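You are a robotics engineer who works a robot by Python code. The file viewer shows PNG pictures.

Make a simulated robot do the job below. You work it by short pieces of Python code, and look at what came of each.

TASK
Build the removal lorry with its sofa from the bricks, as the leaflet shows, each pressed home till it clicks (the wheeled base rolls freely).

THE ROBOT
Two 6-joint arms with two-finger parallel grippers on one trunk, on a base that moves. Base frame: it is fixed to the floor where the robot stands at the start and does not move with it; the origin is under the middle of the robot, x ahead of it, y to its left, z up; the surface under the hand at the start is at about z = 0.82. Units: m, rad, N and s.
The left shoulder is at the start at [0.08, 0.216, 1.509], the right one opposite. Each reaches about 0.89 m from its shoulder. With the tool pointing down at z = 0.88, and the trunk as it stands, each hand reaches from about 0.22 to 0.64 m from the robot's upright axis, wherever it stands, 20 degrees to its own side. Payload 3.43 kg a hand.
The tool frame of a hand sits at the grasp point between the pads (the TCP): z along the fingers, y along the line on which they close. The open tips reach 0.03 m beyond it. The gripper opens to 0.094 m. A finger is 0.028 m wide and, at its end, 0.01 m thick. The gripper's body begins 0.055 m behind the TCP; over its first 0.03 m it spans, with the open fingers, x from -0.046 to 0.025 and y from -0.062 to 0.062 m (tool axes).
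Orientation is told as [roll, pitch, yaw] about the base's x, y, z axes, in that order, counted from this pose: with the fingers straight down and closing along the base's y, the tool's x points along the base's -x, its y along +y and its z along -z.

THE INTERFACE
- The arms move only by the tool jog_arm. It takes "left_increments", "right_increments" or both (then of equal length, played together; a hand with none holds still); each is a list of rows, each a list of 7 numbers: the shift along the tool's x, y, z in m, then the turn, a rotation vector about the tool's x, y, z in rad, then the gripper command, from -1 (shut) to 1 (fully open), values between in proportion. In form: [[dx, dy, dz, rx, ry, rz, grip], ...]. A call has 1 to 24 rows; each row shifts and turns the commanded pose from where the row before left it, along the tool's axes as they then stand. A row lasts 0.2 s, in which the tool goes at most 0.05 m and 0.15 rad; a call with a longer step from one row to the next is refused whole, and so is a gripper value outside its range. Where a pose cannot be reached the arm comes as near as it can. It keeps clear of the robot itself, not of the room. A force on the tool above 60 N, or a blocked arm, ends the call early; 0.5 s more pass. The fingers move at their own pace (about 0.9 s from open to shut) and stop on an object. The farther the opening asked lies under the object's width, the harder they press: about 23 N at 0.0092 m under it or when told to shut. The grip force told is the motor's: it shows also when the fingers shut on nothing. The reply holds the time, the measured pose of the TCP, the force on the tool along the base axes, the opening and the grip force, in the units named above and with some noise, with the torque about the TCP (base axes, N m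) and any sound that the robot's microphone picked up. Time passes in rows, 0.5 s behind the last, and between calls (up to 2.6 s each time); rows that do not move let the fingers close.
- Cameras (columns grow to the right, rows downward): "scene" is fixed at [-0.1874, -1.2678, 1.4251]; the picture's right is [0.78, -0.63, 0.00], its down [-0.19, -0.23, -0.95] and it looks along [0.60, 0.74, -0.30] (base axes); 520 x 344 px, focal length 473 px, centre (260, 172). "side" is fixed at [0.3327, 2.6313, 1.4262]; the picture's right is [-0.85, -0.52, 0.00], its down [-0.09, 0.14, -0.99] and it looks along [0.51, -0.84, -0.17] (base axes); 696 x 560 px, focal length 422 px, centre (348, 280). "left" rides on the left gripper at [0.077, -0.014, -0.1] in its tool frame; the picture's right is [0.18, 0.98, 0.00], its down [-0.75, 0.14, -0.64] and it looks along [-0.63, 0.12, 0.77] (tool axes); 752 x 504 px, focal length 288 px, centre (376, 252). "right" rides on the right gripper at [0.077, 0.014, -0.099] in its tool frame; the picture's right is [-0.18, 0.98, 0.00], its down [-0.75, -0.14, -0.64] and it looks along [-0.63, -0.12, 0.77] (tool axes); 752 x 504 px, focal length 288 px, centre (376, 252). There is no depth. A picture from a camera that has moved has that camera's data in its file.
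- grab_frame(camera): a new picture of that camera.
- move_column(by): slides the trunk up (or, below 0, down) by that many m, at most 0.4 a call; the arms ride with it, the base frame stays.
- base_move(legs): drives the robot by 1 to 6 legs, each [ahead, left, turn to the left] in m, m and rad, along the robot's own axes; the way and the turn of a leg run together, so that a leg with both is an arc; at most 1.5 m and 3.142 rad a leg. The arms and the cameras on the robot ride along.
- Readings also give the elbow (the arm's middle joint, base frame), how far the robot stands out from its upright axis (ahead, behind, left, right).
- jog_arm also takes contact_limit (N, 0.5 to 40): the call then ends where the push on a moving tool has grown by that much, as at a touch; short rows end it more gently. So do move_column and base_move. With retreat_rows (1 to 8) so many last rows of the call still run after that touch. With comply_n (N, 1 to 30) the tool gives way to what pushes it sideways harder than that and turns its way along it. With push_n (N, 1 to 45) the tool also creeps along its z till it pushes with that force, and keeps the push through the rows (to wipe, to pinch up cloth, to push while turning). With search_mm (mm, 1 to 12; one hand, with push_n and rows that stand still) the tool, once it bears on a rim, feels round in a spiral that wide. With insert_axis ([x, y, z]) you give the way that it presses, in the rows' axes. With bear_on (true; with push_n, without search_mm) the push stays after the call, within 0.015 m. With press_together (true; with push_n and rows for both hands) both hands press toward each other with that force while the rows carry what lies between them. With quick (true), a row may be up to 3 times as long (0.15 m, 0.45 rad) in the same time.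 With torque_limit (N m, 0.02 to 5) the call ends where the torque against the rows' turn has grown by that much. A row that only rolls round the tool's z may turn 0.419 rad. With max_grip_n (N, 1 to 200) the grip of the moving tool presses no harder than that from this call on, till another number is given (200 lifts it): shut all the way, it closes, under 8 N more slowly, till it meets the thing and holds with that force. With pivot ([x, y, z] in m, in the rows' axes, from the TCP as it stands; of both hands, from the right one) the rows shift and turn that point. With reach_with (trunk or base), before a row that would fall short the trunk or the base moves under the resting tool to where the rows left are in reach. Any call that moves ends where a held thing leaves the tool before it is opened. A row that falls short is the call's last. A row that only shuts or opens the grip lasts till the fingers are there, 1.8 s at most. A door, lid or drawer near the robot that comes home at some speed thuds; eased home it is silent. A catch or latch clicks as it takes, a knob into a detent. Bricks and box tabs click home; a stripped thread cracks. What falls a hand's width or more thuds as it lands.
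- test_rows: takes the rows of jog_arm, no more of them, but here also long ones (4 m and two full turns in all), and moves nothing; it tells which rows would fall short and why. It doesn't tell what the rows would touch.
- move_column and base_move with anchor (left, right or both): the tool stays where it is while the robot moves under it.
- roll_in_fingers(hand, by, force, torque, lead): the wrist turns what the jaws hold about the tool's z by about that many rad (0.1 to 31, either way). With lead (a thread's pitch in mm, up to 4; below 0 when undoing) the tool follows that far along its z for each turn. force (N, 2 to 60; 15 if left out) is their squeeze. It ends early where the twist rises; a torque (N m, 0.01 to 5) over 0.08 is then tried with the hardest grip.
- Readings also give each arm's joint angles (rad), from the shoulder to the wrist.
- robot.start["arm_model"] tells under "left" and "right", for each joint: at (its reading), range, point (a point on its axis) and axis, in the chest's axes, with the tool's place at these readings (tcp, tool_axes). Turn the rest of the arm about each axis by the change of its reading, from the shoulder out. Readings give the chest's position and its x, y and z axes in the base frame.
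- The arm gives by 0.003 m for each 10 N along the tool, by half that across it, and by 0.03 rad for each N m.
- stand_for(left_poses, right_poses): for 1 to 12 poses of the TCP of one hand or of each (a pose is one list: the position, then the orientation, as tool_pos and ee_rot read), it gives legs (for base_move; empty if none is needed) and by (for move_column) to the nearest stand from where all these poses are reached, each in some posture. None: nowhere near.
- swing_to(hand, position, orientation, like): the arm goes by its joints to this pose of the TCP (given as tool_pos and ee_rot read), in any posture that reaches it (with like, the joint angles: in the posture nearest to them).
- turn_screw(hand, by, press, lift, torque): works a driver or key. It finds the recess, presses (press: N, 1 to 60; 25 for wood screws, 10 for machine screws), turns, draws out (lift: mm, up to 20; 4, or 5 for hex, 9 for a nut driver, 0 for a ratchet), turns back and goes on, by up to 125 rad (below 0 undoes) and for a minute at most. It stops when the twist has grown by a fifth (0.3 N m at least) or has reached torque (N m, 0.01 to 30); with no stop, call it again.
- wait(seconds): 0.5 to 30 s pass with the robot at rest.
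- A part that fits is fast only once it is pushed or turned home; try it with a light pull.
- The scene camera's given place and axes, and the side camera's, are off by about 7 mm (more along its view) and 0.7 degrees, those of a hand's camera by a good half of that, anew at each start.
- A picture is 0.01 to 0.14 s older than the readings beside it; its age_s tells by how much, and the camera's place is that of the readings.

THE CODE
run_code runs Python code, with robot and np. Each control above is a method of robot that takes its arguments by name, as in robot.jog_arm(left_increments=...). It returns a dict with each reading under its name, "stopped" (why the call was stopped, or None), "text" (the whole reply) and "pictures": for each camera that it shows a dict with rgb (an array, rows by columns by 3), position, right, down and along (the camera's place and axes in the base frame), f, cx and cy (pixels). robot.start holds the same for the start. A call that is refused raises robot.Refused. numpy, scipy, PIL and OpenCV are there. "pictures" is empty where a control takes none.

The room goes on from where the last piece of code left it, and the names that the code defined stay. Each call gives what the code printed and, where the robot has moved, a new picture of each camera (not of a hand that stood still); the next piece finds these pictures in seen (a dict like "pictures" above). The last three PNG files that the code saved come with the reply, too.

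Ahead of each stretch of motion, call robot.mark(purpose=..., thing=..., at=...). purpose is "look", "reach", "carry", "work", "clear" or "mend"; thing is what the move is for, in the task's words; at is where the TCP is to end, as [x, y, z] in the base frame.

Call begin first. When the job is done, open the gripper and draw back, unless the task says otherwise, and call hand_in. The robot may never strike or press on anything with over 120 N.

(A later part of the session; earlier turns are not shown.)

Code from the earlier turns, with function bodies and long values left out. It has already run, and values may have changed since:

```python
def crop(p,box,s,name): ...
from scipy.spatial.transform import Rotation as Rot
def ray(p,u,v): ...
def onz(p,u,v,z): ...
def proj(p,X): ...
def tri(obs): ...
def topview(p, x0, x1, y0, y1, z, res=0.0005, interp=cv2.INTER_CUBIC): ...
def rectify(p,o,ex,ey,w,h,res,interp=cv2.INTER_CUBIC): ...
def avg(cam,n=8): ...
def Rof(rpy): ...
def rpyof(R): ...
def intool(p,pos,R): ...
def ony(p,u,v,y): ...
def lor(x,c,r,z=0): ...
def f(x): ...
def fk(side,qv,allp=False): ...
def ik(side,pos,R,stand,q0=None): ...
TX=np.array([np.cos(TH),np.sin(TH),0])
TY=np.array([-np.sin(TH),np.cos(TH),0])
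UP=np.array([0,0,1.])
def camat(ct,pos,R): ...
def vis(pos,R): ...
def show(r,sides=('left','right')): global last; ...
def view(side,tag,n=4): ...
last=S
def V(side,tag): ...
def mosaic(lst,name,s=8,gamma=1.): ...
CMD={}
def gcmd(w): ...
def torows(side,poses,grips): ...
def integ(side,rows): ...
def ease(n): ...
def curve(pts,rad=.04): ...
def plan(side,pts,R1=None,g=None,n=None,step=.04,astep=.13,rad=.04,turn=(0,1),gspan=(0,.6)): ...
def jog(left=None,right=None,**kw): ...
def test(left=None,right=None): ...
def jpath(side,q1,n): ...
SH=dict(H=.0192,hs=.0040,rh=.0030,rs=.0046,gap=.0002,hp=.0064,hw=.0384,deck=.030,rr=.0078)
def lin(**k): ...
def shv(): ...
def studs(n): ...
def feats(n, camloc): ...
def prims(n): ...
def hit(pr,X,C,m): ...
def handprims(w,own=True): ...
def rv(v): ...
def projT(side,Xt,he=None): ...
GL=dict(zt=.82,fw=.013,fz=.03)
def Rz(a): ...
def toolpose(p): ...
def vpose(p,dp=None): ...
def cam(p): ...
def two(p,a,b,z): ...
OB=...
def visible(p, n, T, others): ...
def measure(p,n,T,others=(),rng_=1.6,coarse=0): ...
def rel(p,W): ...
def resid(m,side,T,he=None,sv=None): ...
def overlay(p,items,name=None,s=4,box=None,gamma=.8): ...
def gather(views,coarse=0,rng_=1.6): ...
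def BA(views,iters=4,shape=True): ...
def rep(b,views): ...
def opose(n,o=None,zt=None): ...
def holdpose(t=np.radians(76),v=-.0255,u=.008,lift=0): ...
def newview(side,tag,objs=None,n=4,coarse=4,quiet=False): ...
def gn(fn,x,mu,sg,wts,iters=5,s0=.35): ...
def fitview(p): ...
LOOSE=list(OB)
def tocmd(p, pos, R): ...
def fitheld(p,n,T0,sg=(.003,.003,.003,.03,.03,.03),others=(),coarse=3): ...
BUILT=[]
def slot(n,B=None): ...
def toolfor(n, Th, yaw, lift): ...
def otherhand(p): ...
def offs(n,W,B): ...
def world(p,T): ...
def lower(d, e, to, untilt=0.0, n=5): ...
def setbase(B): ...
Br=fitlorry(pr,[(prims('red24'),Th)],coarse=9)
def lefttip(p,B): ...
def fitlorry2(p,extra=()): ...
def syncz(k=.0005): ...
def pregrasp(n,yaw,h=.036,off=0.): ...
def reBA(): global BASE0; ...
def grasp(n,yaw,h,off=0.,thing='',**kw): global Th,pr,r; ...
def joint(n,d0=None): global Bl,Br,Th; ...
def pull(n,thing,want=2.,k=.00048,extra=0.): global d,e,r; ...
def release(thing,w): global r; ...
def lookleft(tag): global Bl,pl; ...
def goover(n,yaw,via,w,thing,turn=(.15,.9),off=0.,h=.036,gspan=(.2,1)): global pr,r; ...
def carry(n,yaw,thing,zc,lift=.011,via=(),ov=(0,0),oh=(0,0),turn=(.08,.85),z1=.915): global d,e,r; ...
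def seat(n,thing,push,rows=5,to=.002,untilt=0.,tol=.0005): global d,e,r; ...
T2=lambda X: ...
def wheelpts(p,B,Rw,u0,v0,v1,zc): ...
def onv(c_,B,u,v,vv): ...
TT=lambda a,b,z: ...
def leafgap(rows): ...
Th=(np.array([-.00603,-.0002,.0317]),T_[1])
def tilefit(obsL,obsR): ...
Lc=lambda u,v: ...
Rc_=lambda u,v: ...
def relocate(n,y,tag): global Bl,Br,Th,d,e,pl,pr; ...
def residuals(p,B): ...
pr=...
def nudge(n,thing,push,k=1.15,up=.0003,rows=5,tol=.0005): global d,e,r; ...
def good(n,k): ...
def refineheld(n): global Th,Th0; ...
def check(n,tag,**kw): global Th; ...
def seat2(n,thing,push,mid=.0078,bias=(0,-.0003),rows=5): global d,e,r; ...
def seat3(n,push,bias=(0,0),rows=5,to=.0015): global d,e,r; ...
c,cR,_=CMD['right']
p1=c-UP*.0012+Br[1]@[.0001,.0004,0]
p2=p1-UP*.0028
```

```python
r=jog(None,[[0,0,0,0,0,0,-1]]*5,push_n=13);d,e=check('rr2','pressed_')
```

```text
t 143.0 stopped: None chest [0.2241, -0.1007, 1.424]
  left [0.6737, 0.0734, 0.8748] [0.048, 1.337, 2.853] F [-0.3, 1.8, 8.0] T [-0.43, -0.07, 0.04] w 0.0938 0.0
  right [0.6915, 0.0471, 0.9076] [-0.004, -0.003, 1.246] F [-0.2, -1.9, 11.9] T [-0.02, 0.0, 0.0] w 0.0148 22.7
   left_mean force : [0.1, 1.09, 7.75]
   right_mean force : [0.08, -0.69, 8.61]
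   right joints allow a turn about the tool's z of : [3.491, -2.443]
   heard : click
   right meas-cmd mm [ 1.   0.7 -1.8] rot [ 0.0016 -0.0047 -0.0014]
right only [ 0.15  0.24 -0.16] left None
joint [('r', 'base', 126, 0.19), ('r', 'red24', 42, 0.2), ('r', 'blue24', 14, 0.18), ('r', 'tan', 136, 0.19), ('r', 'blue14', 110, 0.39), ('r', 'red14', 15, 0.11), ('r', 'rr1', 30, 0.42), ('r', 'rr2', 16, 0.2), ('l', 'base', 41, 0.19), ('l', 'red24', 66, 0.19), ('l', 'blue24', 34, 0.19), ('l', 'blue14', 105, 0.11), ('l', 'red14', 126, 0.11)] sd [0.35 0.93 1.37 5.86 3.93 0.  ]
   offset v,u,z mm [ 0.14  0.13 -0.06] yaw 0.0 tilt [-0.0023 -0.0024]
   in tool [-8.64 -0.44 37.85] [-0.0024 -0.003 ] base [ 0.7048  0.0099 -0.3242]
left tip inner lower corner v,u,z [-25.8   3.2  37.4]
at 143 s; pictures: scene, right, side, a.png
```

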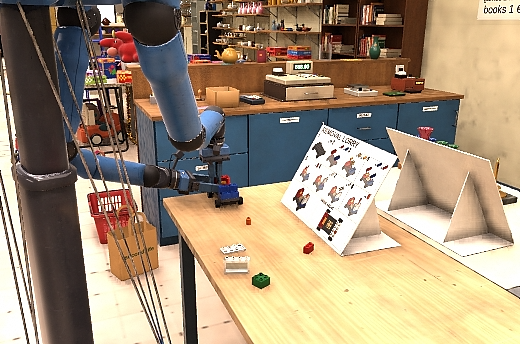

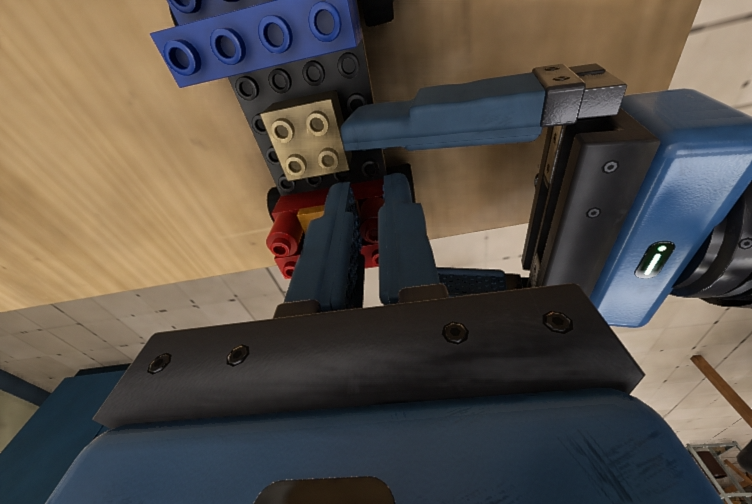

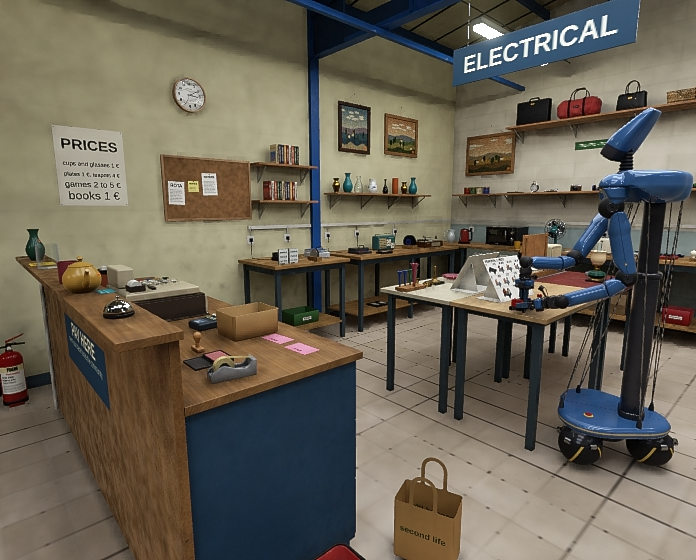

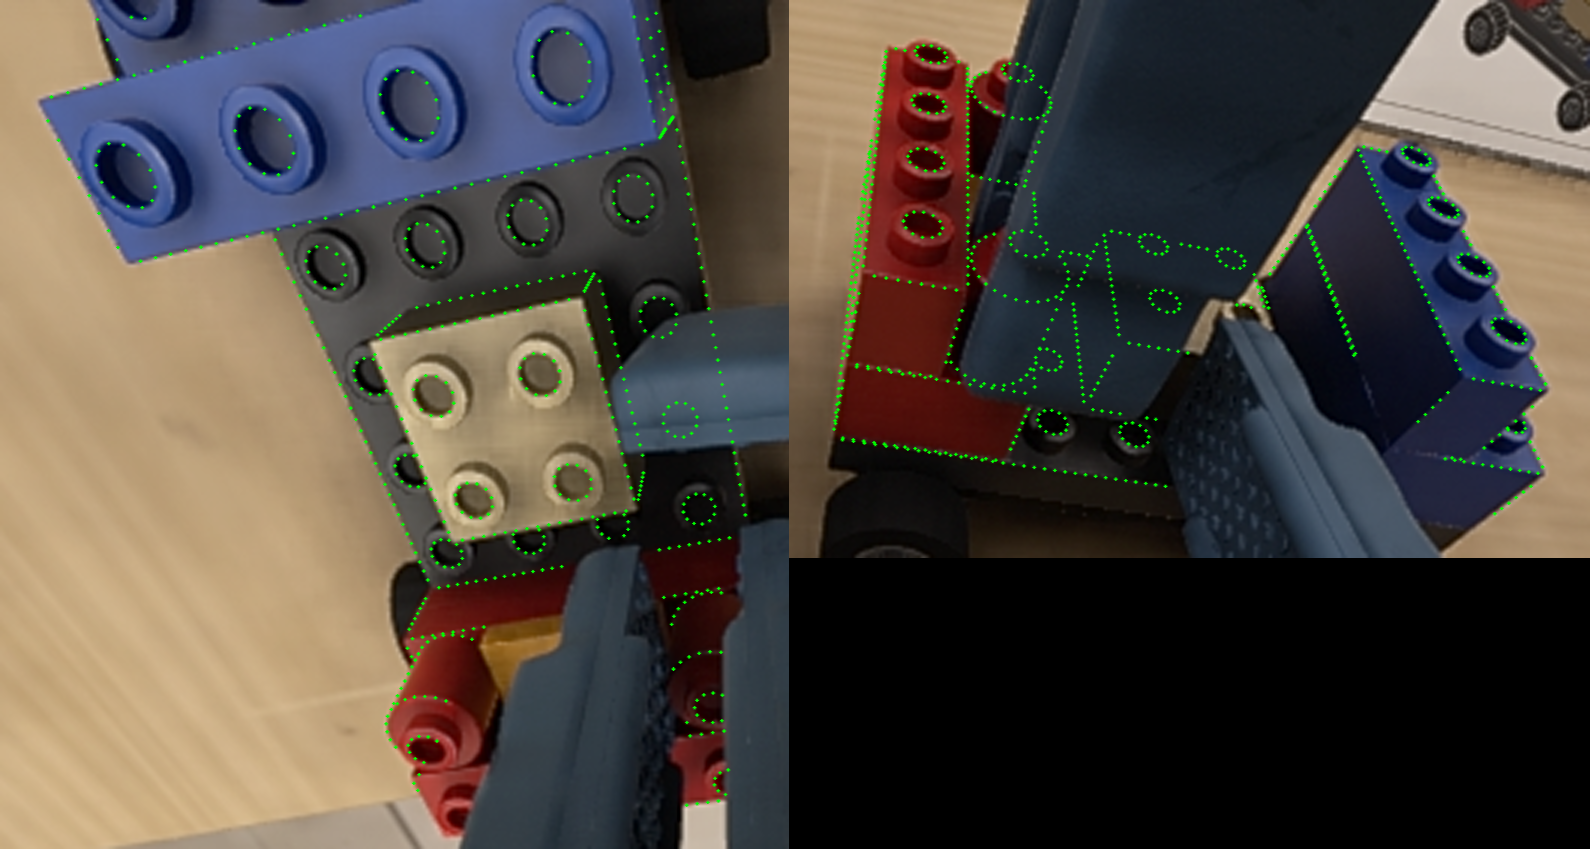

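```python
BUILT.append('rr2')
F=pull('rr2','near red round brick',want=1.2);print('pull F',F)
if d[2]<.0008:
    release('near red round brick',.022)
    c=CMD['right'][0].copy()
    yw=OB['win'][2]+np.pi/2
    goover('win',yw,[c+UP*.05-TY*.005,[0.635,-0.11,0.955]],.084,'white window',turn=(.3,.9),h=.052,gspan=(.25,1))
    lookleft('after_rr2')
```

```text
t 143.9 stopped: None chest [0.2238, -0.1001, 1.4234]
  left [0.6738, 0.0729, 0.8746] [0.067, 1.337, 2.866] F [-1.5, -0.7, 8.5] T [-0.5, -0.03, -0.05] w 0.0941 0.0
  right [0.6907, 0.046, 0.9078] [-0.001, -0.001, 1.246] F [-1.3, 1.8, 0.5] T [0.03, 0.02, -0.01] w 0.0148 23.1
   right joints allow a turn about the tool's z of : [3.491, -2.443]
   right meas-cmd mm [ 0.2 -0.4  0.4] rot [ 0.0006 -0.0013 -0.0014]
right only [ 0.1   0.21 -0.07] left None
joint [('r', 'base', 126, 0.2), ('r', 'red24', 44, 0.2), ('r', 'blue24', 13, 0.29), ('r', 'tan', 142, 0.2), ('r', 'blue14', 111, 0.38), ('r', 'red14', 13, 0.1), ('r', 'rr1', 33, 0.4), ('r', 'rr2', 17, 0.19), ('l', 'base', 41, 0.19), ('l', 'red24', 68, 0.29), ('l', 'blue24', 32, 0.19), ('l', 'blue14', 98, 0.11), ('l', 'red14', 132, 0.2)] sd [0.34 0.91 1.34 5.85 3.93 0.  ]
   offset v,u,z mm [0.12 0.16 0.  ] yaw 0.0 tilt [ 0.0008 -0.0003]
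   in tool [-8.7  -0.44 37.89] [-0.0028 -0.0027] base [ 0.7039  0.0086 -0.3251]
left tip inner lower corner v,u,z [-25.8   3.3  37.4]
pull F 0.5
t 144.6 stopped: None chest [0.2239, -0.1002, 1.4236]
  left [0.6738, 0.0731, 0.8746] [0.062, 1.337, 2.864] F [-0.6, 0.6, 8.0] T [-0.51, 0.0, -0.07] w 0.0941 0.0
  right [0.6902, 0.0458, 0.908] [-0.002, -0.001, 1.246] F [-0.1, -0.3, -0.5] T [0.02, 0.01, 0.01] w 0.0217 0.0
   left_mean force : [-1.12, -0.26, 8.15]
   right_mean force : [0.32, 0.6, -0.03]
   right joints allow a turn about the tool's z of : [3.491, -2.443]
   right meas-cmd mm [-0.3 -0.6  0.6] rot [ 0.0003 -0.0022 -0.0014]
rows 17
t 147.9 stopped: None chest [0.224, -0.1003, 1.4236]
  left [0.6739, 0.0732, 0.8746] [0.062, 1.337, 2.864] F [-1.5, 1.4, 7.8] T [-0.5, -0.04, -0.06] w 0.0941 0.0
  right [0.4679, -0.3698, 0.9335] [0.002, -0.004, 0.927] F [0.2, -0.2, -0.2] T [-0.02, 0.0, -0.05] w 0.0842 0.0
   right hand out of reach, approached as far as the arm can : row 14 (row 14: the arm would meet the robot's body; short by 0.015 m and 0.0 rad)
   right joints allow a turn about the tool's z of : [4.189, -1.745]
   right meas-cmd mm [26.2 41.6 34. ] rot [ 0.0044 -0.0008  0.0116]
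right pre_win [-0.  -0.4 -0.4  0.7  0.5  0.9] {'red12': (107, 0.19), 'win': (184, 0.19), 'plate': (240, 0.21), 'green': (16, 0.24)}
left lorry shift [ 0.77 -0.15 -0.23  1.45 -0.11  1.4 ] sd [0.07 0.06 0.06 0.76 0.96 0.89] {'base': (69, 0.2), 'red24': (78, 0.3), 'blue24': (54, 0.31), 'tan': (108, 0.2), 'yellow': (12, 0.35), 'blue14': (134, 0.11), 'red14': (162, 0.2), 'rr1': (38, 0.11), 'rr2': (49, 0.29)}
left tip inner lower corner v,u,z [-25.8   3.3  37.4]
at 148 s; pictures: scene, right, side, a.png, c.png, b.png
```

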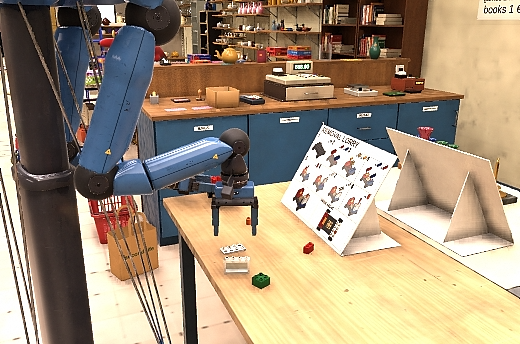

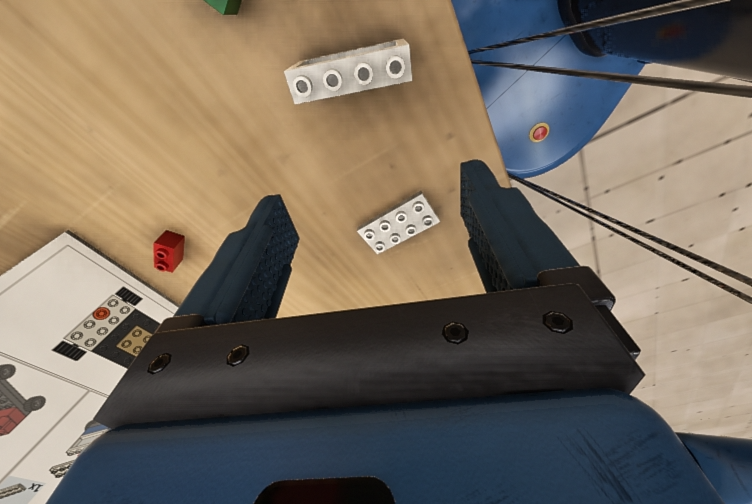

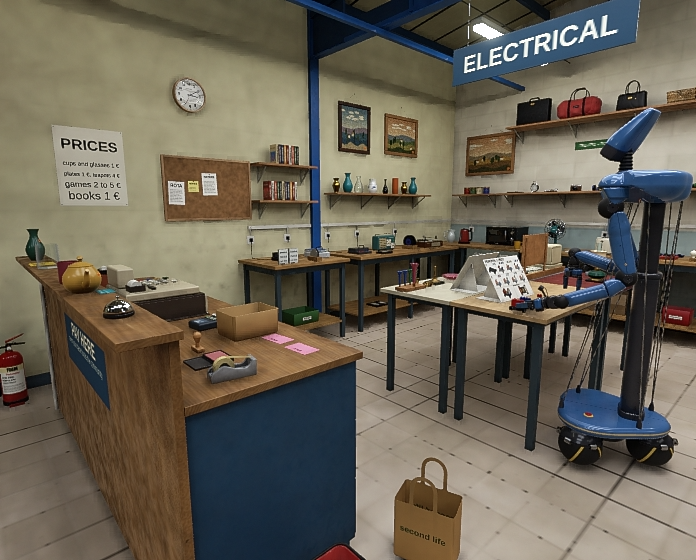

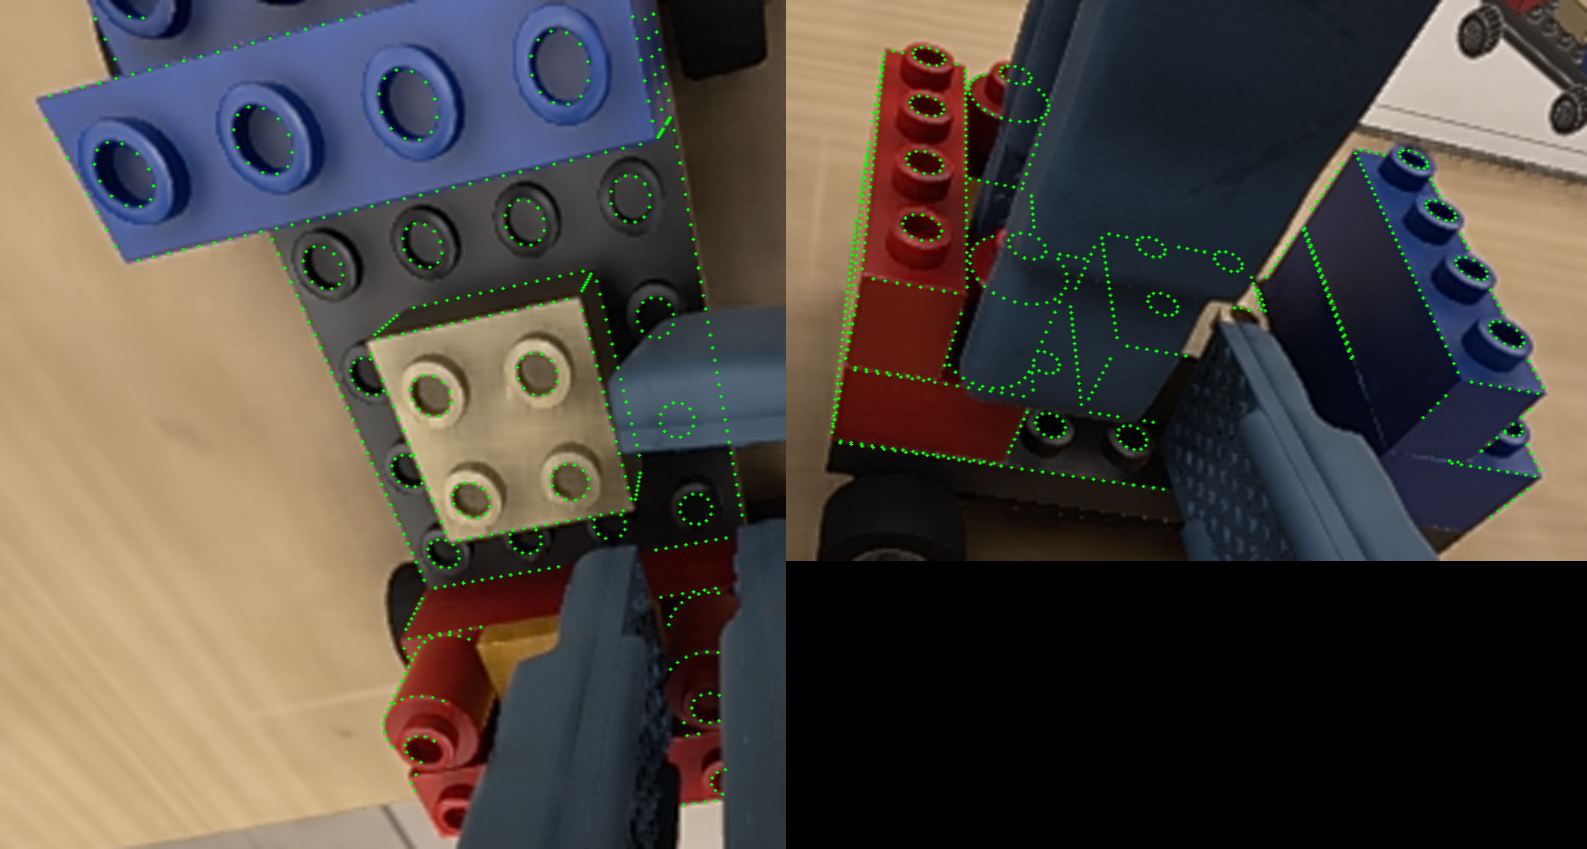

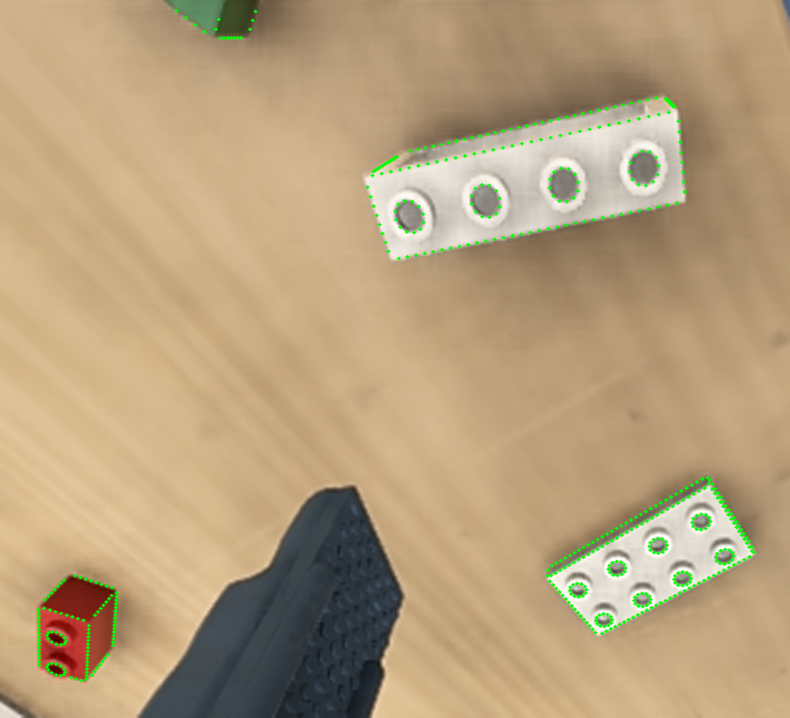

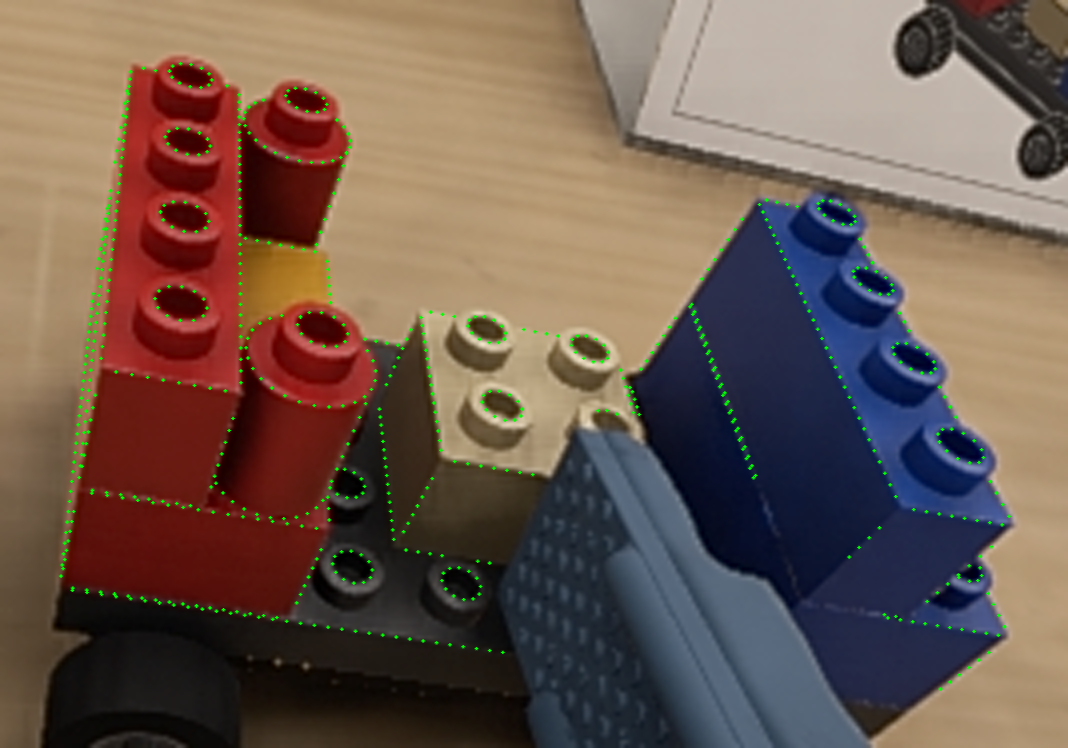

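```python
print(r['text'])
CMD['right'][0]=np.array(last['right_tool_pos']);CMD['right'][1]=Rof([0,0,last['right_ee_rot'][2]])
for h in (.052,.024):
    tp,tR=pregrasp('win',yw,h)
    rr=plan('right',[tp],tR,n=6);print(h,tp,robot.test_rows(right_increments=rr)['text'])
```

```text
clock: 147.9
left_tool_pos: [0.6739, 0.0732, 0.8746]
left_ee_rot: [0.062, 1.337, 2.864]
left_force: [-1.5, 1.4, 7.8]
left_torque: [-0.5, -0.04, -0.06]
left_grip_width: 0.0941
left_gripper_force: 0.0
left_joint angles: [0.134, -0.377, 0.0, 1.574, 1.792, -0.473, 1.22]
left_elbow: [0.2059, 0.1035, 1.0714]
right_tool_pos: [0.4679, -0.3698, 0.9335]
right_ee_rot: [0.002, -0.004, 0.927]
right_force: [0.2, -0.2, -0.2]
right_torque: [-0.02, 0.0, -0.05]
right_grip_width: 0.0842
right_gripper_force: 0.0
right_joint angles: [0.318, -0.503, 0.0, 2.346, 0.003, -1.843, -1.244]
right_elbow: [0.1697, -0.2714, 1.0873]
right hand out of reach, approached as far as the arm can: row 14 (row 14: the arm would meet the robot's body; short by 0.015 m and 0.0 rad)
right joints allow a turn about the tool's z of: [4.189, -1.745]
trunk travel left (down, up): [-0.755, 0.085]
robot x, y, heading: [0.2234, -0.0997, -0.004]
stands out: [0.498, 0.406, 0.374, 0.375]
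chest position: [0.224, -0.1003, 1.4236]
chest axes: [[1.0, -0.0016, 0.0006], [0.0016, 1.0, 0.0001], [-0.0006, -0.0001, 1.0]]
0.052 [ 0.4417 -0.4114  0.8995] right hand would fall short: row 1, 2, 3, 4, 5, 6 (row 1: the arm would meet the robot's body; short by 0.005 m and 0.0 rad; no clear posture reaches the last pose from here; it does with the base -0.071 m ahead and 0.071 to the left; it does with the tool turned by [-0.209, 0.157, 0.0] rad about the base axes; with reach_with the robot looks for a place from which the rows are in reach)
0.024 [ 0.4417 -0.4114  0.8715] right hand would fall short: row 1, 2, 3, 4, 5, 6 (row 1: the arm would meet the robot's body; short by 0.007 m and 0.0 rad; no clear posture reaches the last pose from here; it does with the base -0.071 m ahead and 0.071 to the left; it does with the tool turned by [-0.209, 0.157, 0.0] rad about the base axes; with reach_with the robot looks for a place from which the rows are in reach)
at 148 s; pictures: scene, side
```

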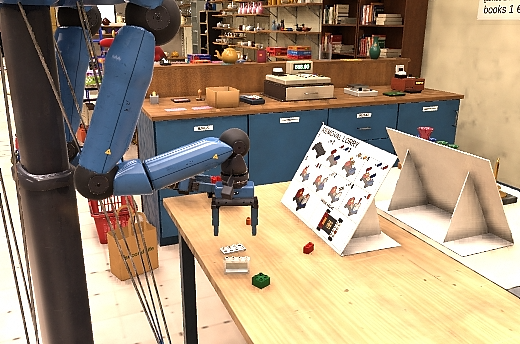

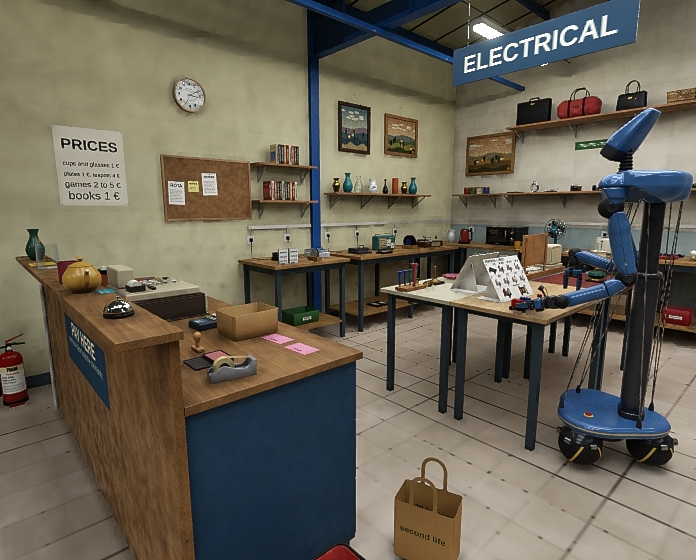

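```python
def Ry(a): return Rot.from_rotvec([0,a,0]).as_matrix()
def winpose(tilt,hc,off=0.):
    o=OB['win'];R0=Rof([0,0,o[2]+np.pi/2]);R=R0@Ry(tilt)
    return np.array([o[0],o[1],GL['zt']+hc])+R0[:,0]*off-R[:,2]*.024,R
for tilt in (.12,.15,.17,.19,.21,.23,.26):
    tp,tR=winpose(tilt,.031);rr=plan('right',[tp+UP*.02,tp],tR,n=8,turn=(0,.6))
    print(tilt,robot.test_rows(right_increments=rr)['text'][:140])
print(prims('win'))
print(GL,SH)
```

```text
0.12 right hand would fall short: row 1, 2, 3, 4, 5, 6 (row 1: the arm would meet the robot's body; short by 0.003 m and 0.0 rad; no clear postur
0.15 right hand would fall short: row 1, 2, 5, 6, 7 (row 1: the arm would meet the robot's body; short by 0.004 m and 0.0 rad; no clear posture r
0.17 right hand would fall short: row 1, 2, 6, 7 (row 1: the arm would meet the robot's body; short by 0.004 m and 0.017 rad; no clear posture re
0.19 right hand would fall short: row 1, 6, 7 (row 1: the arm would meet the robot's body; short by 0.004 m and 0.017 rad; no clear posture reach
0.21 right hand would fall short: row 1, 7 (row 1: the arm would meet the robot's body; short by 0.004 m and 0.017 rad; the last pose is in reach
0.23 every row is in reach
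0.26 every row is in reach
[('b', array([-0.0317, -0.0077,  0.    ]), array([0.0317, 0.0077, 0.0386])), ('c', -0.024, 0.0, 0.0047, np.float64(0.03856521783558654), np.float64(0.042928837871078984)), ('c', -0.008, 0.0, 0.0047, np.float64(0.03856521783558654), np.float64(0.042928837871078984)), ('c', 0.008, 0.0, 0.0047, np.float64(0.03856521783558654), np.float64(0.042928837871078984)), ('c', 0.024, 0.0, 0.0047, np.float64(0.03856521783558654), np.float64(0.042928837871078984))]
{'zt': np.float64(0.8187431272881924), 'fw': np.float64(0.013438340763900195), 'fz': np.float64(0.028780146367928205)} {'H': np.float64(0.018695534406220148), 'hs': np.float64(0.0043636200354924435), 'rh': np.float64(0.0028803021643045456), 'rs': np.float64(0.0046), 'gap': np.float64(0.0002656948765820266), 'hp': np.float64(0.005938857420320764), 'hw': np.float64(0.03856521783558654), 'deck': np.float64(0.031774755976797145), 'rr': np.float64(0.0076392184283919804)}
at 148 s; pictures: scene, side
```

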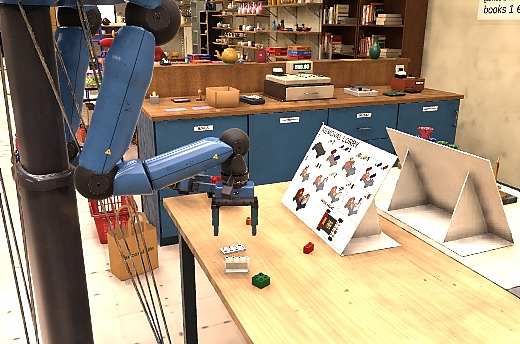

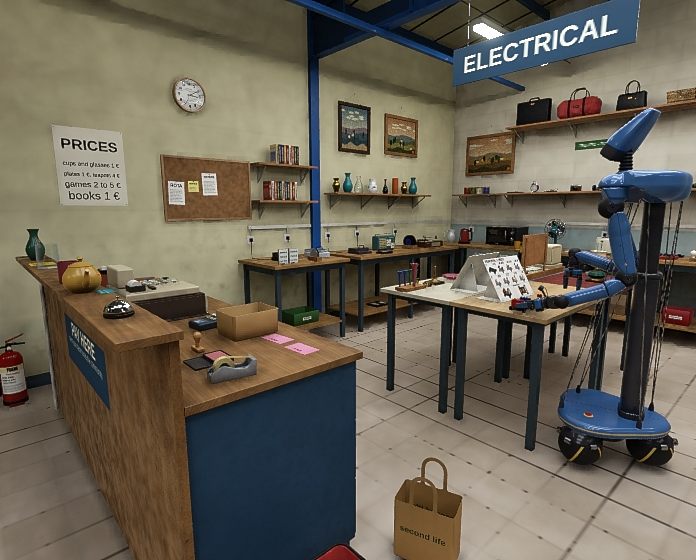

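```python
TILT=.25
CMD['right'][0]=np.array(last['right_tool_pos']);CMD['right'][1]=Rof(last['right_ee_rot'])
pr['cmd']=(CMD['right'][0].copy(),CMD['right'][1].copy())
tp,tR=winpose(TILT,.0325);gp,gR=tocmd(pr,tp,tR)
rr=plan('right',[gp+UP*.02,gp],gR,n=7,turn=(0,.6))
t=robot.test_rows(right_increments=rr)['text'];print(t)
if 'every row' in t:
    robot.mark(purpose='reach',thing='white window',at=list(map(float,gp)))
    r=jog(None,rr)
    pr=newview('right','pre2_win');overlay(pr,[(k,rel(pr,opose(k))) for k in pr['m']],'c.png',2.5)
    gp2,gR2=tocmd(pr,tp,tR);print('left to go (tool axes) mm',(CMD['right'][1].T@(gp2-CMD['right'][0])*1e3).round(2),Rot.from_matrix(gR2@CMD['right'][1].T).as_rotvec().round(4))
```

```text
every row is in reach
t 150.3 stopped: None chest [0.2238, -0.1004, 1.4236]
  left [0.6738, 0.073, 0.8746] [0.062, 1.337, 2.862] F [-1.7, 0.5, 8.8] T [-0.53, -0.04, -0.01] w 0.0941 0.0
  right [0.4455, -0.4051, 0.8747] [-0.008, 0.251, 0.912] F [-0.2, -0.1, 0.6] T [0.01, 0.02, -0.02] w 0.0842 0.1
   right joints allow a turn about the tool's z of : [4.189, -1.745]
   right meas-cmd mm [ 0.7  1.2 -0.2] rot [-0.0062 -0.005  -0.0017]
right pre2_win [-0.5 -0.3  0.2  0.1 -0.1  0. ] {'win': (163, 0.2), 'green': (163, 0.2)}
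left to go (tool axes) mm [ 0.77 -0.8   0.76] [0.0057 0.0051 0.0014]
at 150 s; pictures: scene, right, side, c.png
```

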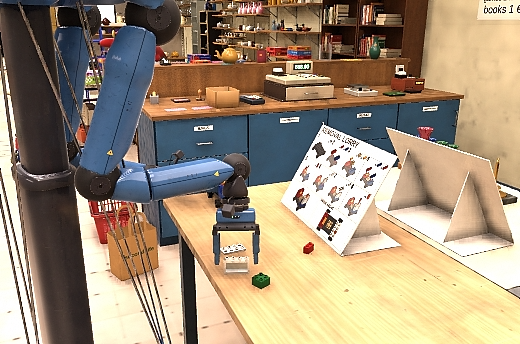

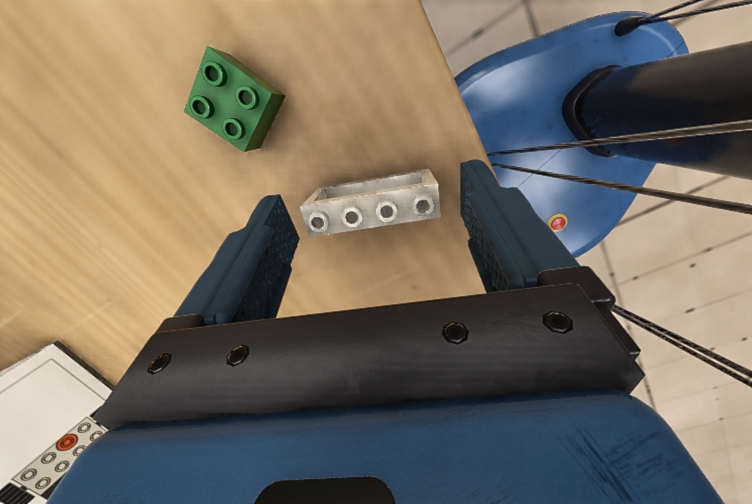

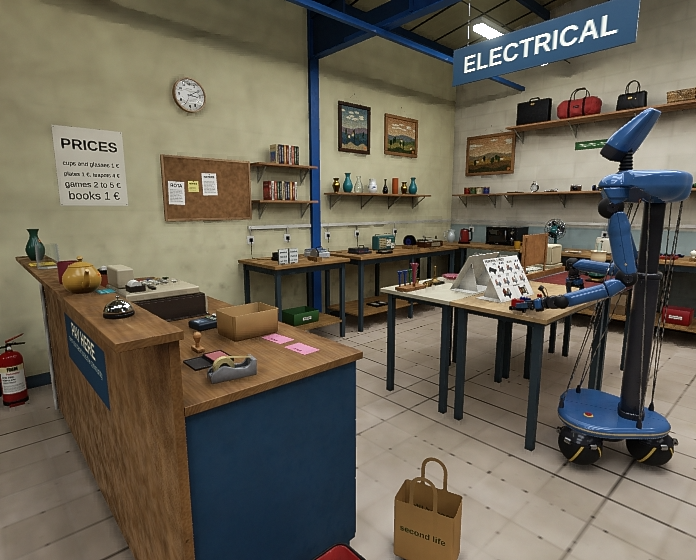

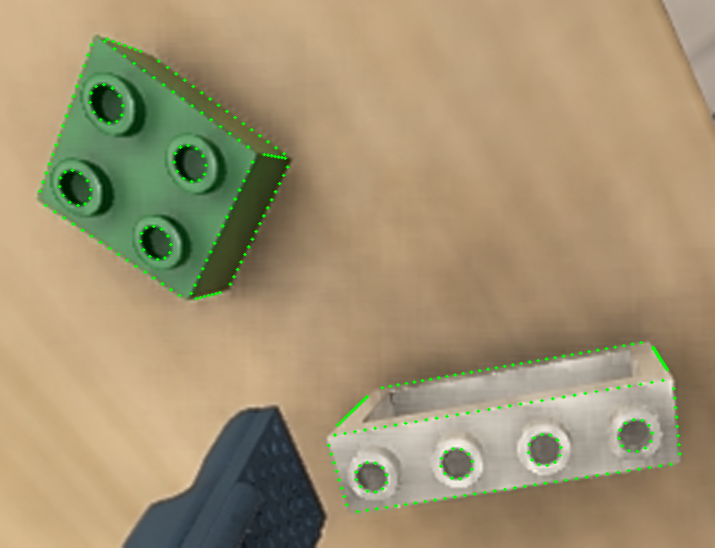

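```python
r=jog(None,[[0,0,0,0,0,0,-1]])
pr=view('right','grip_win');vpose(pr);LOOSE.remove('win');refineheld('win')
toolfor_up=toolfor
def toolfor_lean(n,Th,yaw,lift):
    W=slot(n);R=Rof([0,0,yaw])@Ry(TILT)
    R=rv(np.cross((R@Th[1])[:,2],UP))@R
    a=(R@Th[1])[:,0];e=(np.arctan2(W[1][1,0],W[1][0,0])-np.arctan2(a[1],a[0])+np.pi/4)%(np.pi/2)-np.pi/4;R=Rz(e)@R
    return W[0]+[0,0,lift]-R@Th[0],R
YP=OB['base'][2]+np.pi/2
tp,tR=toolfor_lean('win',Th,YP,.011);c0=CMD['right'][0]
top=tp-TY*.012;top[2]=.955;tp=tp-TY*.003
rr=plan('right',[c0+[.004,.006,.05],top,tp],tR,turn=(.12,.85),rad=.04,astep=.14,step=.045);print(len(rr),tp)
t=robot.test_rows(right_increments=rr)['text'];print(t)
if 'every row' in t and .059<r['right_grip_width']<.065:
    robot.mark(purpose='carry',thing='white window',at=list(map(float,tp)))
    r=jog(None,rr);d,e=check('win','hover_')
```

```text
t 151.6 stopped: None chest [0.2238, -0.1004, 1.4236]
  left [0.6738, 0.073, 0.8746] [0.06, 1.337, 2.862] F [-0.6, -0.2, 8.7] T [-0.49, -0.04, -0.01] w 0.0941 0.1
  right [0.4456, -0.4046, 0.8746] [-0.01, 0.25, 0.911] F [0.4, 0.9, 0.7] T [0.01, 0.01, 0.02] w 0.0628 23.3
   left_mean force : [-0.64, 0.21, 8.51]
   right_mean force : [0.12, -0.21, 0.02]
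   right joints allow a turn about the tool's z of : [4.189, -1.745]
   right meas-cmd mm [ 0.8  1.7 -0.3] rot [-0.0066 -0.0072 -0.0022]
['green'] [-6.3704  0.1038 55.8248]
held win bottom centre in tool [-6.69  0.08 55.96] tilt [ 0.2493 -0.0078] xaxis [-0.0039 -1.      0.007 ] sd [0.12 0.11 0.2  2.5  2.13 2.45] 139 0.19
14 [ 0.6871 -0.0401  0.9364]
right hand would fall short: row 5, 6, 7, 8, 9, 10, 11, 12 (row 5: joint 5 at its end (1 is at the shoulder); short by 0.033 m and 0.035 rad; another posture of the arm reaches the last pose; with reach_with the robot looks for a place from which the rows are in reach)
at 152 s; pictures: scene, right, side
```

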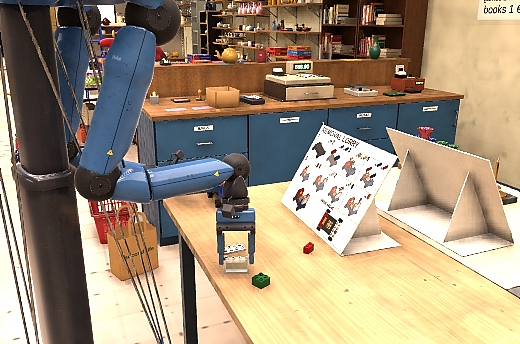

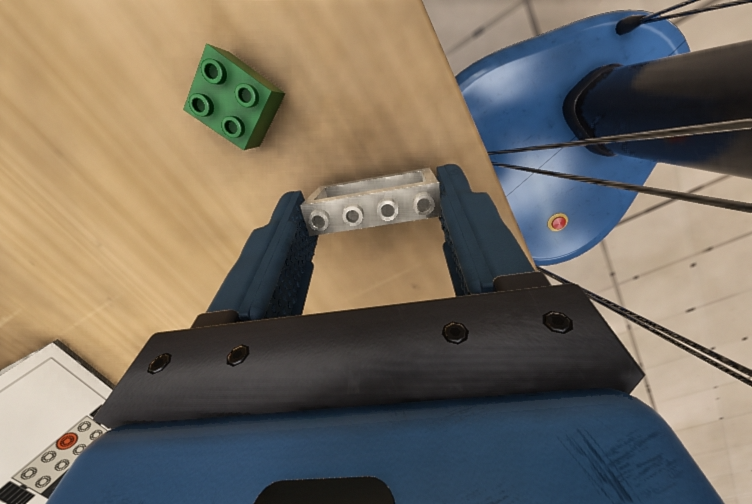

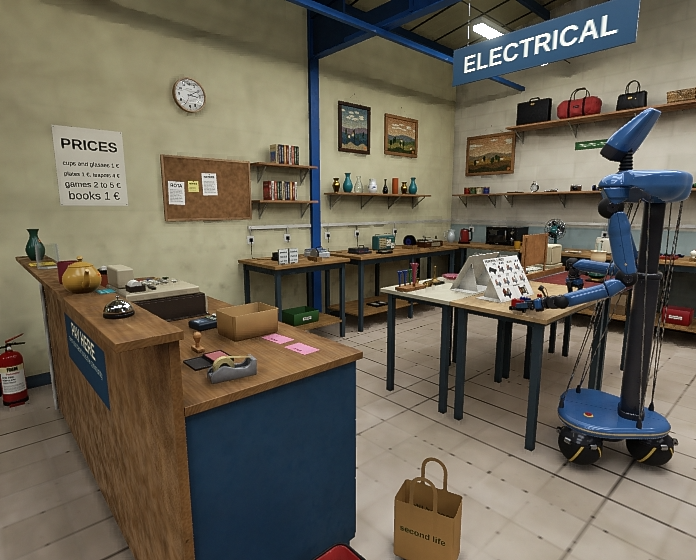

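```python
print(last['right_joint angles']);am=robot.start['arm_model']['right']
print({k:(v if k!='joints' else None) for k,v in am.items()} if isinstance(am,dict) else am)
try:
    for j in am['joints']: print(j)
except Exception as ex: print(ex)
def reach_ok(p,R,via=None):
    rr=plan('right',([via] if via is not None else [])+[p],R,n=16)
    t=robot.test_rows(right_increments=rr)['text'];return t
for z in (.925,.936,.945,.955):
    print(z,reach_ok([top[0],top[1],z],tR,[0.6,-0.19,.88])[:150])
```

```text
[0.272, -0.499, 0.0, 2.142, -0.237, -1.726, -1.213]
{'at': [0.55467, 0.27192, 0.0, 1.69157, 0.0, -1.96332, -0.55467], 'range': [[-1.8675, 1.8675], [-1.15192, 2.16421], [0.0, 0.0], [0.03491, 2.56563], [-2.86234, 2.86234], [-2.00713, 2.00713], [-3.00197, 3.00197]], 'point': [[0.0796, -0.2155, 0.1021], [0.0796, -0.2155, 0.0002], [0.1045, -0.2309, -0.1045], [0.1927, -0.2856, -0.3389], [0.2846, -0.3425, -0.3342], [0.4542, -0.4476, -0.2515], [0.4542, -0.4476, -0.3215]], 'axis': [[0.0002, -0.0001, -1.0], [-0.5267, -0.85, -0.0001], [0.0, 0.0, 0.0], [-0.5267, -0.85, -0.0001], [0.7853, -0.4866, 0.3829], [-0.5268, -0.85, 0.0], [0.0002, -0.0002, -1.0]], 'slides': [False, False, False, False, False, False, False], 'tcp': [0.4542, -0.4476, -0.4565], 'tool_axes': [[-1.0, 0.0, -0.0002], [0.0, 1.0, -0.0002], [0.0002, -0.0002, -1.0]]}
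'joints'
0.925 every row is in reach
0.936 every row is in reach
0.945 every row is in reach
0.955 every row is in reach
at 152 s; pictures: scene, side
```

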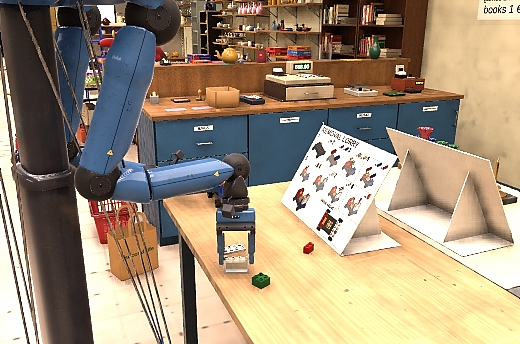

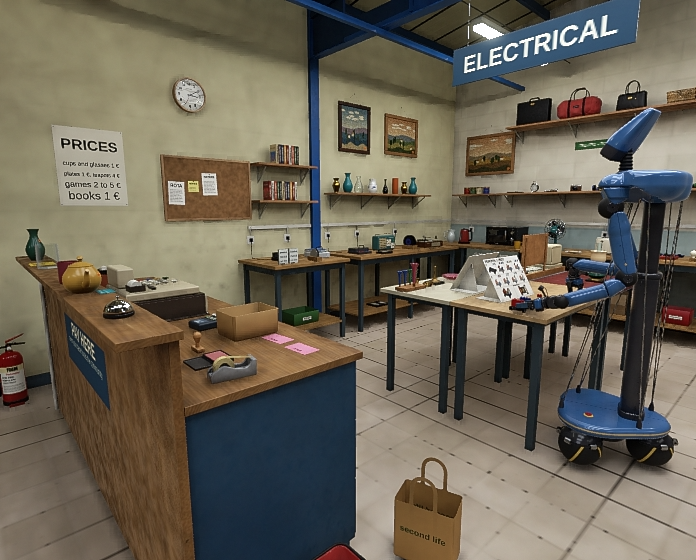

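```python
tp,tR=toolfor_lean('win',Th,YP,.011);c0=CMD['right'][0]
top=tp-TY*.022;top[2]=.955;tp=tp-TY*.003
ok=False
for z1,z2 in ((.915,.92),(.912,.915),(.908,.912),(.905,.908),(.902,.905)):
    rr=plan('right',[[c0[0]+.003,c0[1]+.004,z1],[0.575,-0.215,z2],top,tp],tR,turn=(.12,.85),rad=.035,astep=.14,step=.04)
    t=robot.test_rows(right_increments=rr)['text'];print(z1,z2,len(rr),t[:160])
    if 'every row' in t: ok=True;break
if ok:
    for k in range(1,len(rr)+1):
        p_,R_,_=integ('right',rr[:k]);b=p_+R_@Th[0];print(k,((b-slot('win')[0])@np.c_[TX,TY,UP]*1e3).round(1),round((b[2]-GL['zt'])*1e3,1),'to orange',round(np.hypot(*(b[:2]-OB['orange'][:2]))*1e3))
```

```text
0.915 0.92 16 right hand would fall short: row 7, 8, 9, 10, 11, 12, 13 (row 7: joint 5 at its end (1 is at the shoulder); short by 0.039 m and 0.035 rad; another posture of t
0.912 0.915 16 right hand would fall short: row 7, 8, 9, 10, 11, 12, 13 (row 7: joint 5 at its end (1 is at the shoulder); short by 0.026 m and 0.035 rad; another posture of t
0.908 0.912 16 right hand would fall short: row 7, 8, 9, 10, 11, 12, 13 (row 7: joint 5 at its end (1 is at the shoulder); short by 0.013 m and 0.017 rad; another posture of t
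0.905 0.908 15 right hand would fall short: row 8, 9, 10, 11, 12 (row 8: joint 5 at its end (1 is at the shoulder); short by 0.04 m and 0.052 rad; another posture of the arm r
0.902 0.905 15 right hand would fall short: row 8, 9, 10, 11, 12 (row 8: joint 5 at its end (1 is at the shoulder); short by 0.01 m and 0.017 rad; another posture of the arm r
at 152 s; pictures: scene, side
```

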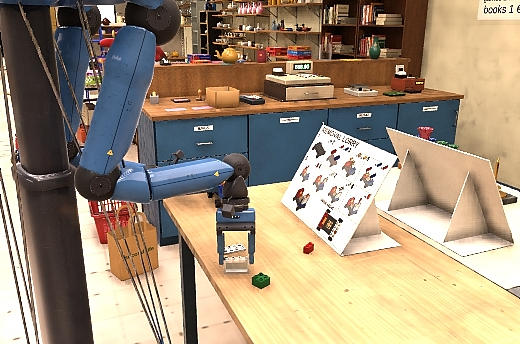

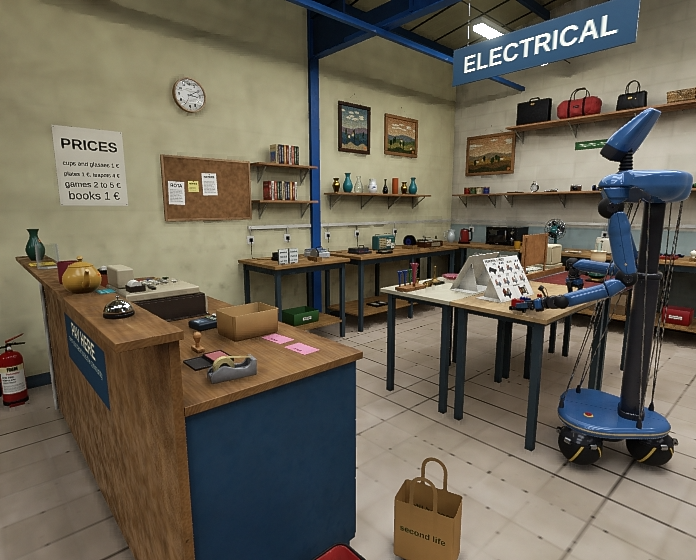

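```python
def fk(q,side='right'):
    m=robot.start['arm_model'][side];P=[np.array(p,float) for p in m['point']];A=[np.array(a,float) for a in m['axis']]
    R=np.eye(3);t=np.zeros(3)
    for i in range(7):
        if np.linalg.norm(A[i])<.5: continue
        Ri=Rot.from_rotvec(A[i]*(q[i]-m['at'][i])).as_matrix();ti=P[i]-Ri@P[i]
        t=t+R@ti;R=R@Ri
    C=np.array(last['chest axes']).T
    return np.array(last['chest position'])+C@(t+R@np.array(m['tcp'])),C@R@np.array(m['tool_axes']).T
from scipy.optimize import least_squares
def ik(p,R,q0,side='right'):
    idx=[0,1,3,4,5,6]
    def f(x):
        q=np.zeros(7);q[idx]=x;a,B=fk(q,side);return np.r_[a-p,.2*Rot.from_matrix(B@R.T).as_rotvec()]
    q=np.zeros(7);q[idx]=least_squares(f,np.array(q0)[idx]).x;return q
print(fk(last['right_joint angles'])[0],last['right_tool_pos'])
def leanpath(A,z1=.918,z2=.93):
    rr=plan('right',[[c0[0]+.003,c0[1]+.004,z1],[0.575,-0.215,z2],top,tp],tR,turn=(.12,.85),rad=.035,astep=.14,step=.04)
    P=[integ('right',rr[:k])[:2] for k in range(1,len(rr)+1)];N=len(P)
    s=np.clip((np.arange(1,N+1)-3)/(N-1.5-3),0,1)
    P=[(p,R@Ry(-A*np.sin(np.pi*si))) for (p,R),si in zip(P,s)]
    return torows('right',P,[-1]*N),P
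top[2]=.952
rr,P=leanpath(.13)
q=last['right_joint angles']
for k,(p_,R_) in enumerate(P):
    q=ik(p_,R_,q);b=p_+R_@Th[0];print(k+1,q.round(3),((b-slot('win')[0])@np.c_[TX,TY,UP]*1e3).round(1),round((b[2]-GL['zt'])*1e3,1),'to orange',round(np.hypot(*(b[:2]-OB['orange'][:2]))*1e3))
print(robot.test_rows(right_increments=rr)['text'])
```

```text
[ 0.4458 -0.4054  0.8754] [0.4456, -0.4046, 0.8746]
1 [ 0.277 -0.496  0.     2.163 -0.236 -1.756 -1.228] [-111.6 -426.9  -42.9] 7.9 to orange 296
2 [ 0.266 -0.493  0.     2.214 -0.237 -1.811 -1.229] [-110.9 -424.8  -25.9] 24.9 to orange 294
3 [ 0.172 -0.469  0.     2.254 -0.233 -1.895 -1.152] [-106.1 -407.    -8.6] 42.2 to orange 276
4 [ 0.041 -0.43   0.     2.248 -0.19  -1.934 -1.033] [ -96.2 -371.3   -4.9] 45.9 to orange 240
5 [-0.086 -0.378  0.     2.224 -0.152 -1.959 -0.929] [ -85.7 -333.3   -3.1] 47.7 to orange 201
6 [-0.195 -0.316  0.     2.189 -0.123 -1.977 -0.851] [ -75.4 -295.6   -1.2] 49.7 to orange 164
7 [-0.289 -0.245  0.     2.141 -0.103 -1.991 -0.794] [ -65.3 -258.2    0.8] 51.6 to orange 127
8 [-0.369 -0.166  0.     2.079 -0.092 -2.002 -0.755] [ -55.3 -221.3    2.8] 53.7 to orange 93
9 [-0.439 -0.08   0.     2.005 -0.09  -2.014 -0.73 ] [ -45.5 -184.9    5.8] 56.6 to orange 65
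10 [-0.499  0.012  0.     1.918 -0.094 -2.026 -0.713] [ -35.8 -149.2   10. ] 60.8 to orange 50
11 [-0.551  0.109  0.     1.815 -0.105 -2.033 -0.7  ] [ -26.2 -114.    14.3] 65.1 to orange 59
12 [-0.597  0.212  0.     1.692 -0.119 -2.034 -0.686] [-16.5 -79.3  18.7] 69.5 to orange 84
13 [-0.634  0.317  0.     1.553 -0.134 -2.027 -0.66 ] [ -7.4 -46.9  22.9] 73.7 to orange 113
14 [-0.662  0.402  0.     1.419 -0.148 -2.01  -0.633] [ -1.5 -23.   23. ] 73.8 to orange 136
15 [-0.679  0.449  0.     1.32  -0.152 -1.975 -0.611] [ 0.  -9.  15.9] 66.7 to orange 150
16 [-0.685  0.463  0.     1.281 -0.149 -1.952 -0.6  ] [ 0. -3. 11.] 61.8 to orange 156
right hand would fall short: row 11, 12, 13 (row 11: joint 5 at its end (1 is at the shoulder); short by 0.038 m and 0.035 rad; another posture of the arm reaches the last pose; with reach_with the robot looks for a place from which the rows are in reach)
at 152 s; pictures: scene, side
```

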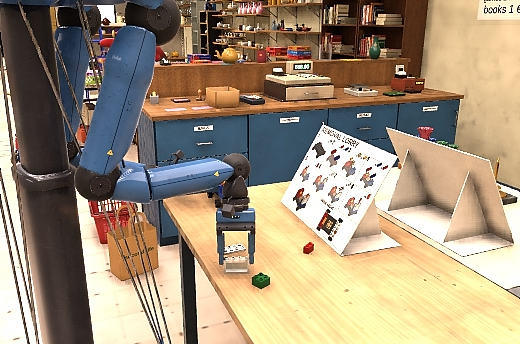

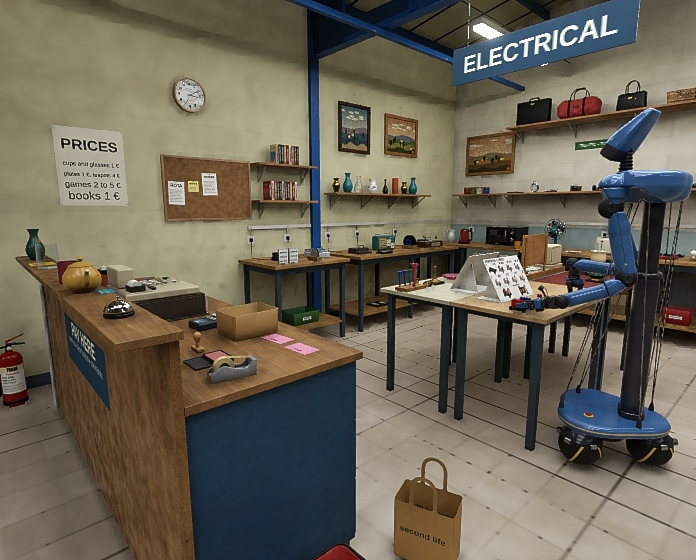

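```python
top[2]=.948
rr,P=leanpath(.19,.916,.924)
q=last['right_joint angles'];qs=[]
for k,(p_,R_) in enumerate(P):
    q=ik(p_,R_,q);qs.append(q[5]);b=p_+R_@Th[0]
    if k>10:print(k+1,((b-slot('win')[0])@np.c_[TX,TY,UP]*1e3).round(1))
print(np.round(qs,3))
t=robot.test_rows(right_increments=rr)['text'];print(t)
if 'every row' in t and min(qs)>-2.0:
    robot.mark(purpose='carry',thing='white window',at=list(map(float,tp)))
    r=jog(None,rr);d,e=check('win','hover_')
```

```text
12 [-16.7 -78.   13.9]
13 [ -7.8 -46.8  18.3]
14 [ -1.7 -24.   19.7]
15 [ 0.  -9.5 15. ]
16 [ 0. -3. 11.]
[-1.755 -1.811 -1.892 -1.916 -1.926 -1.931 -1.935 -1.941 -1.953 -1.971 -1.988 -1.999 -2.004 -1.999 -1.973 -1.952]
every row is in reach
at 152 s; pictures: scene, side
```

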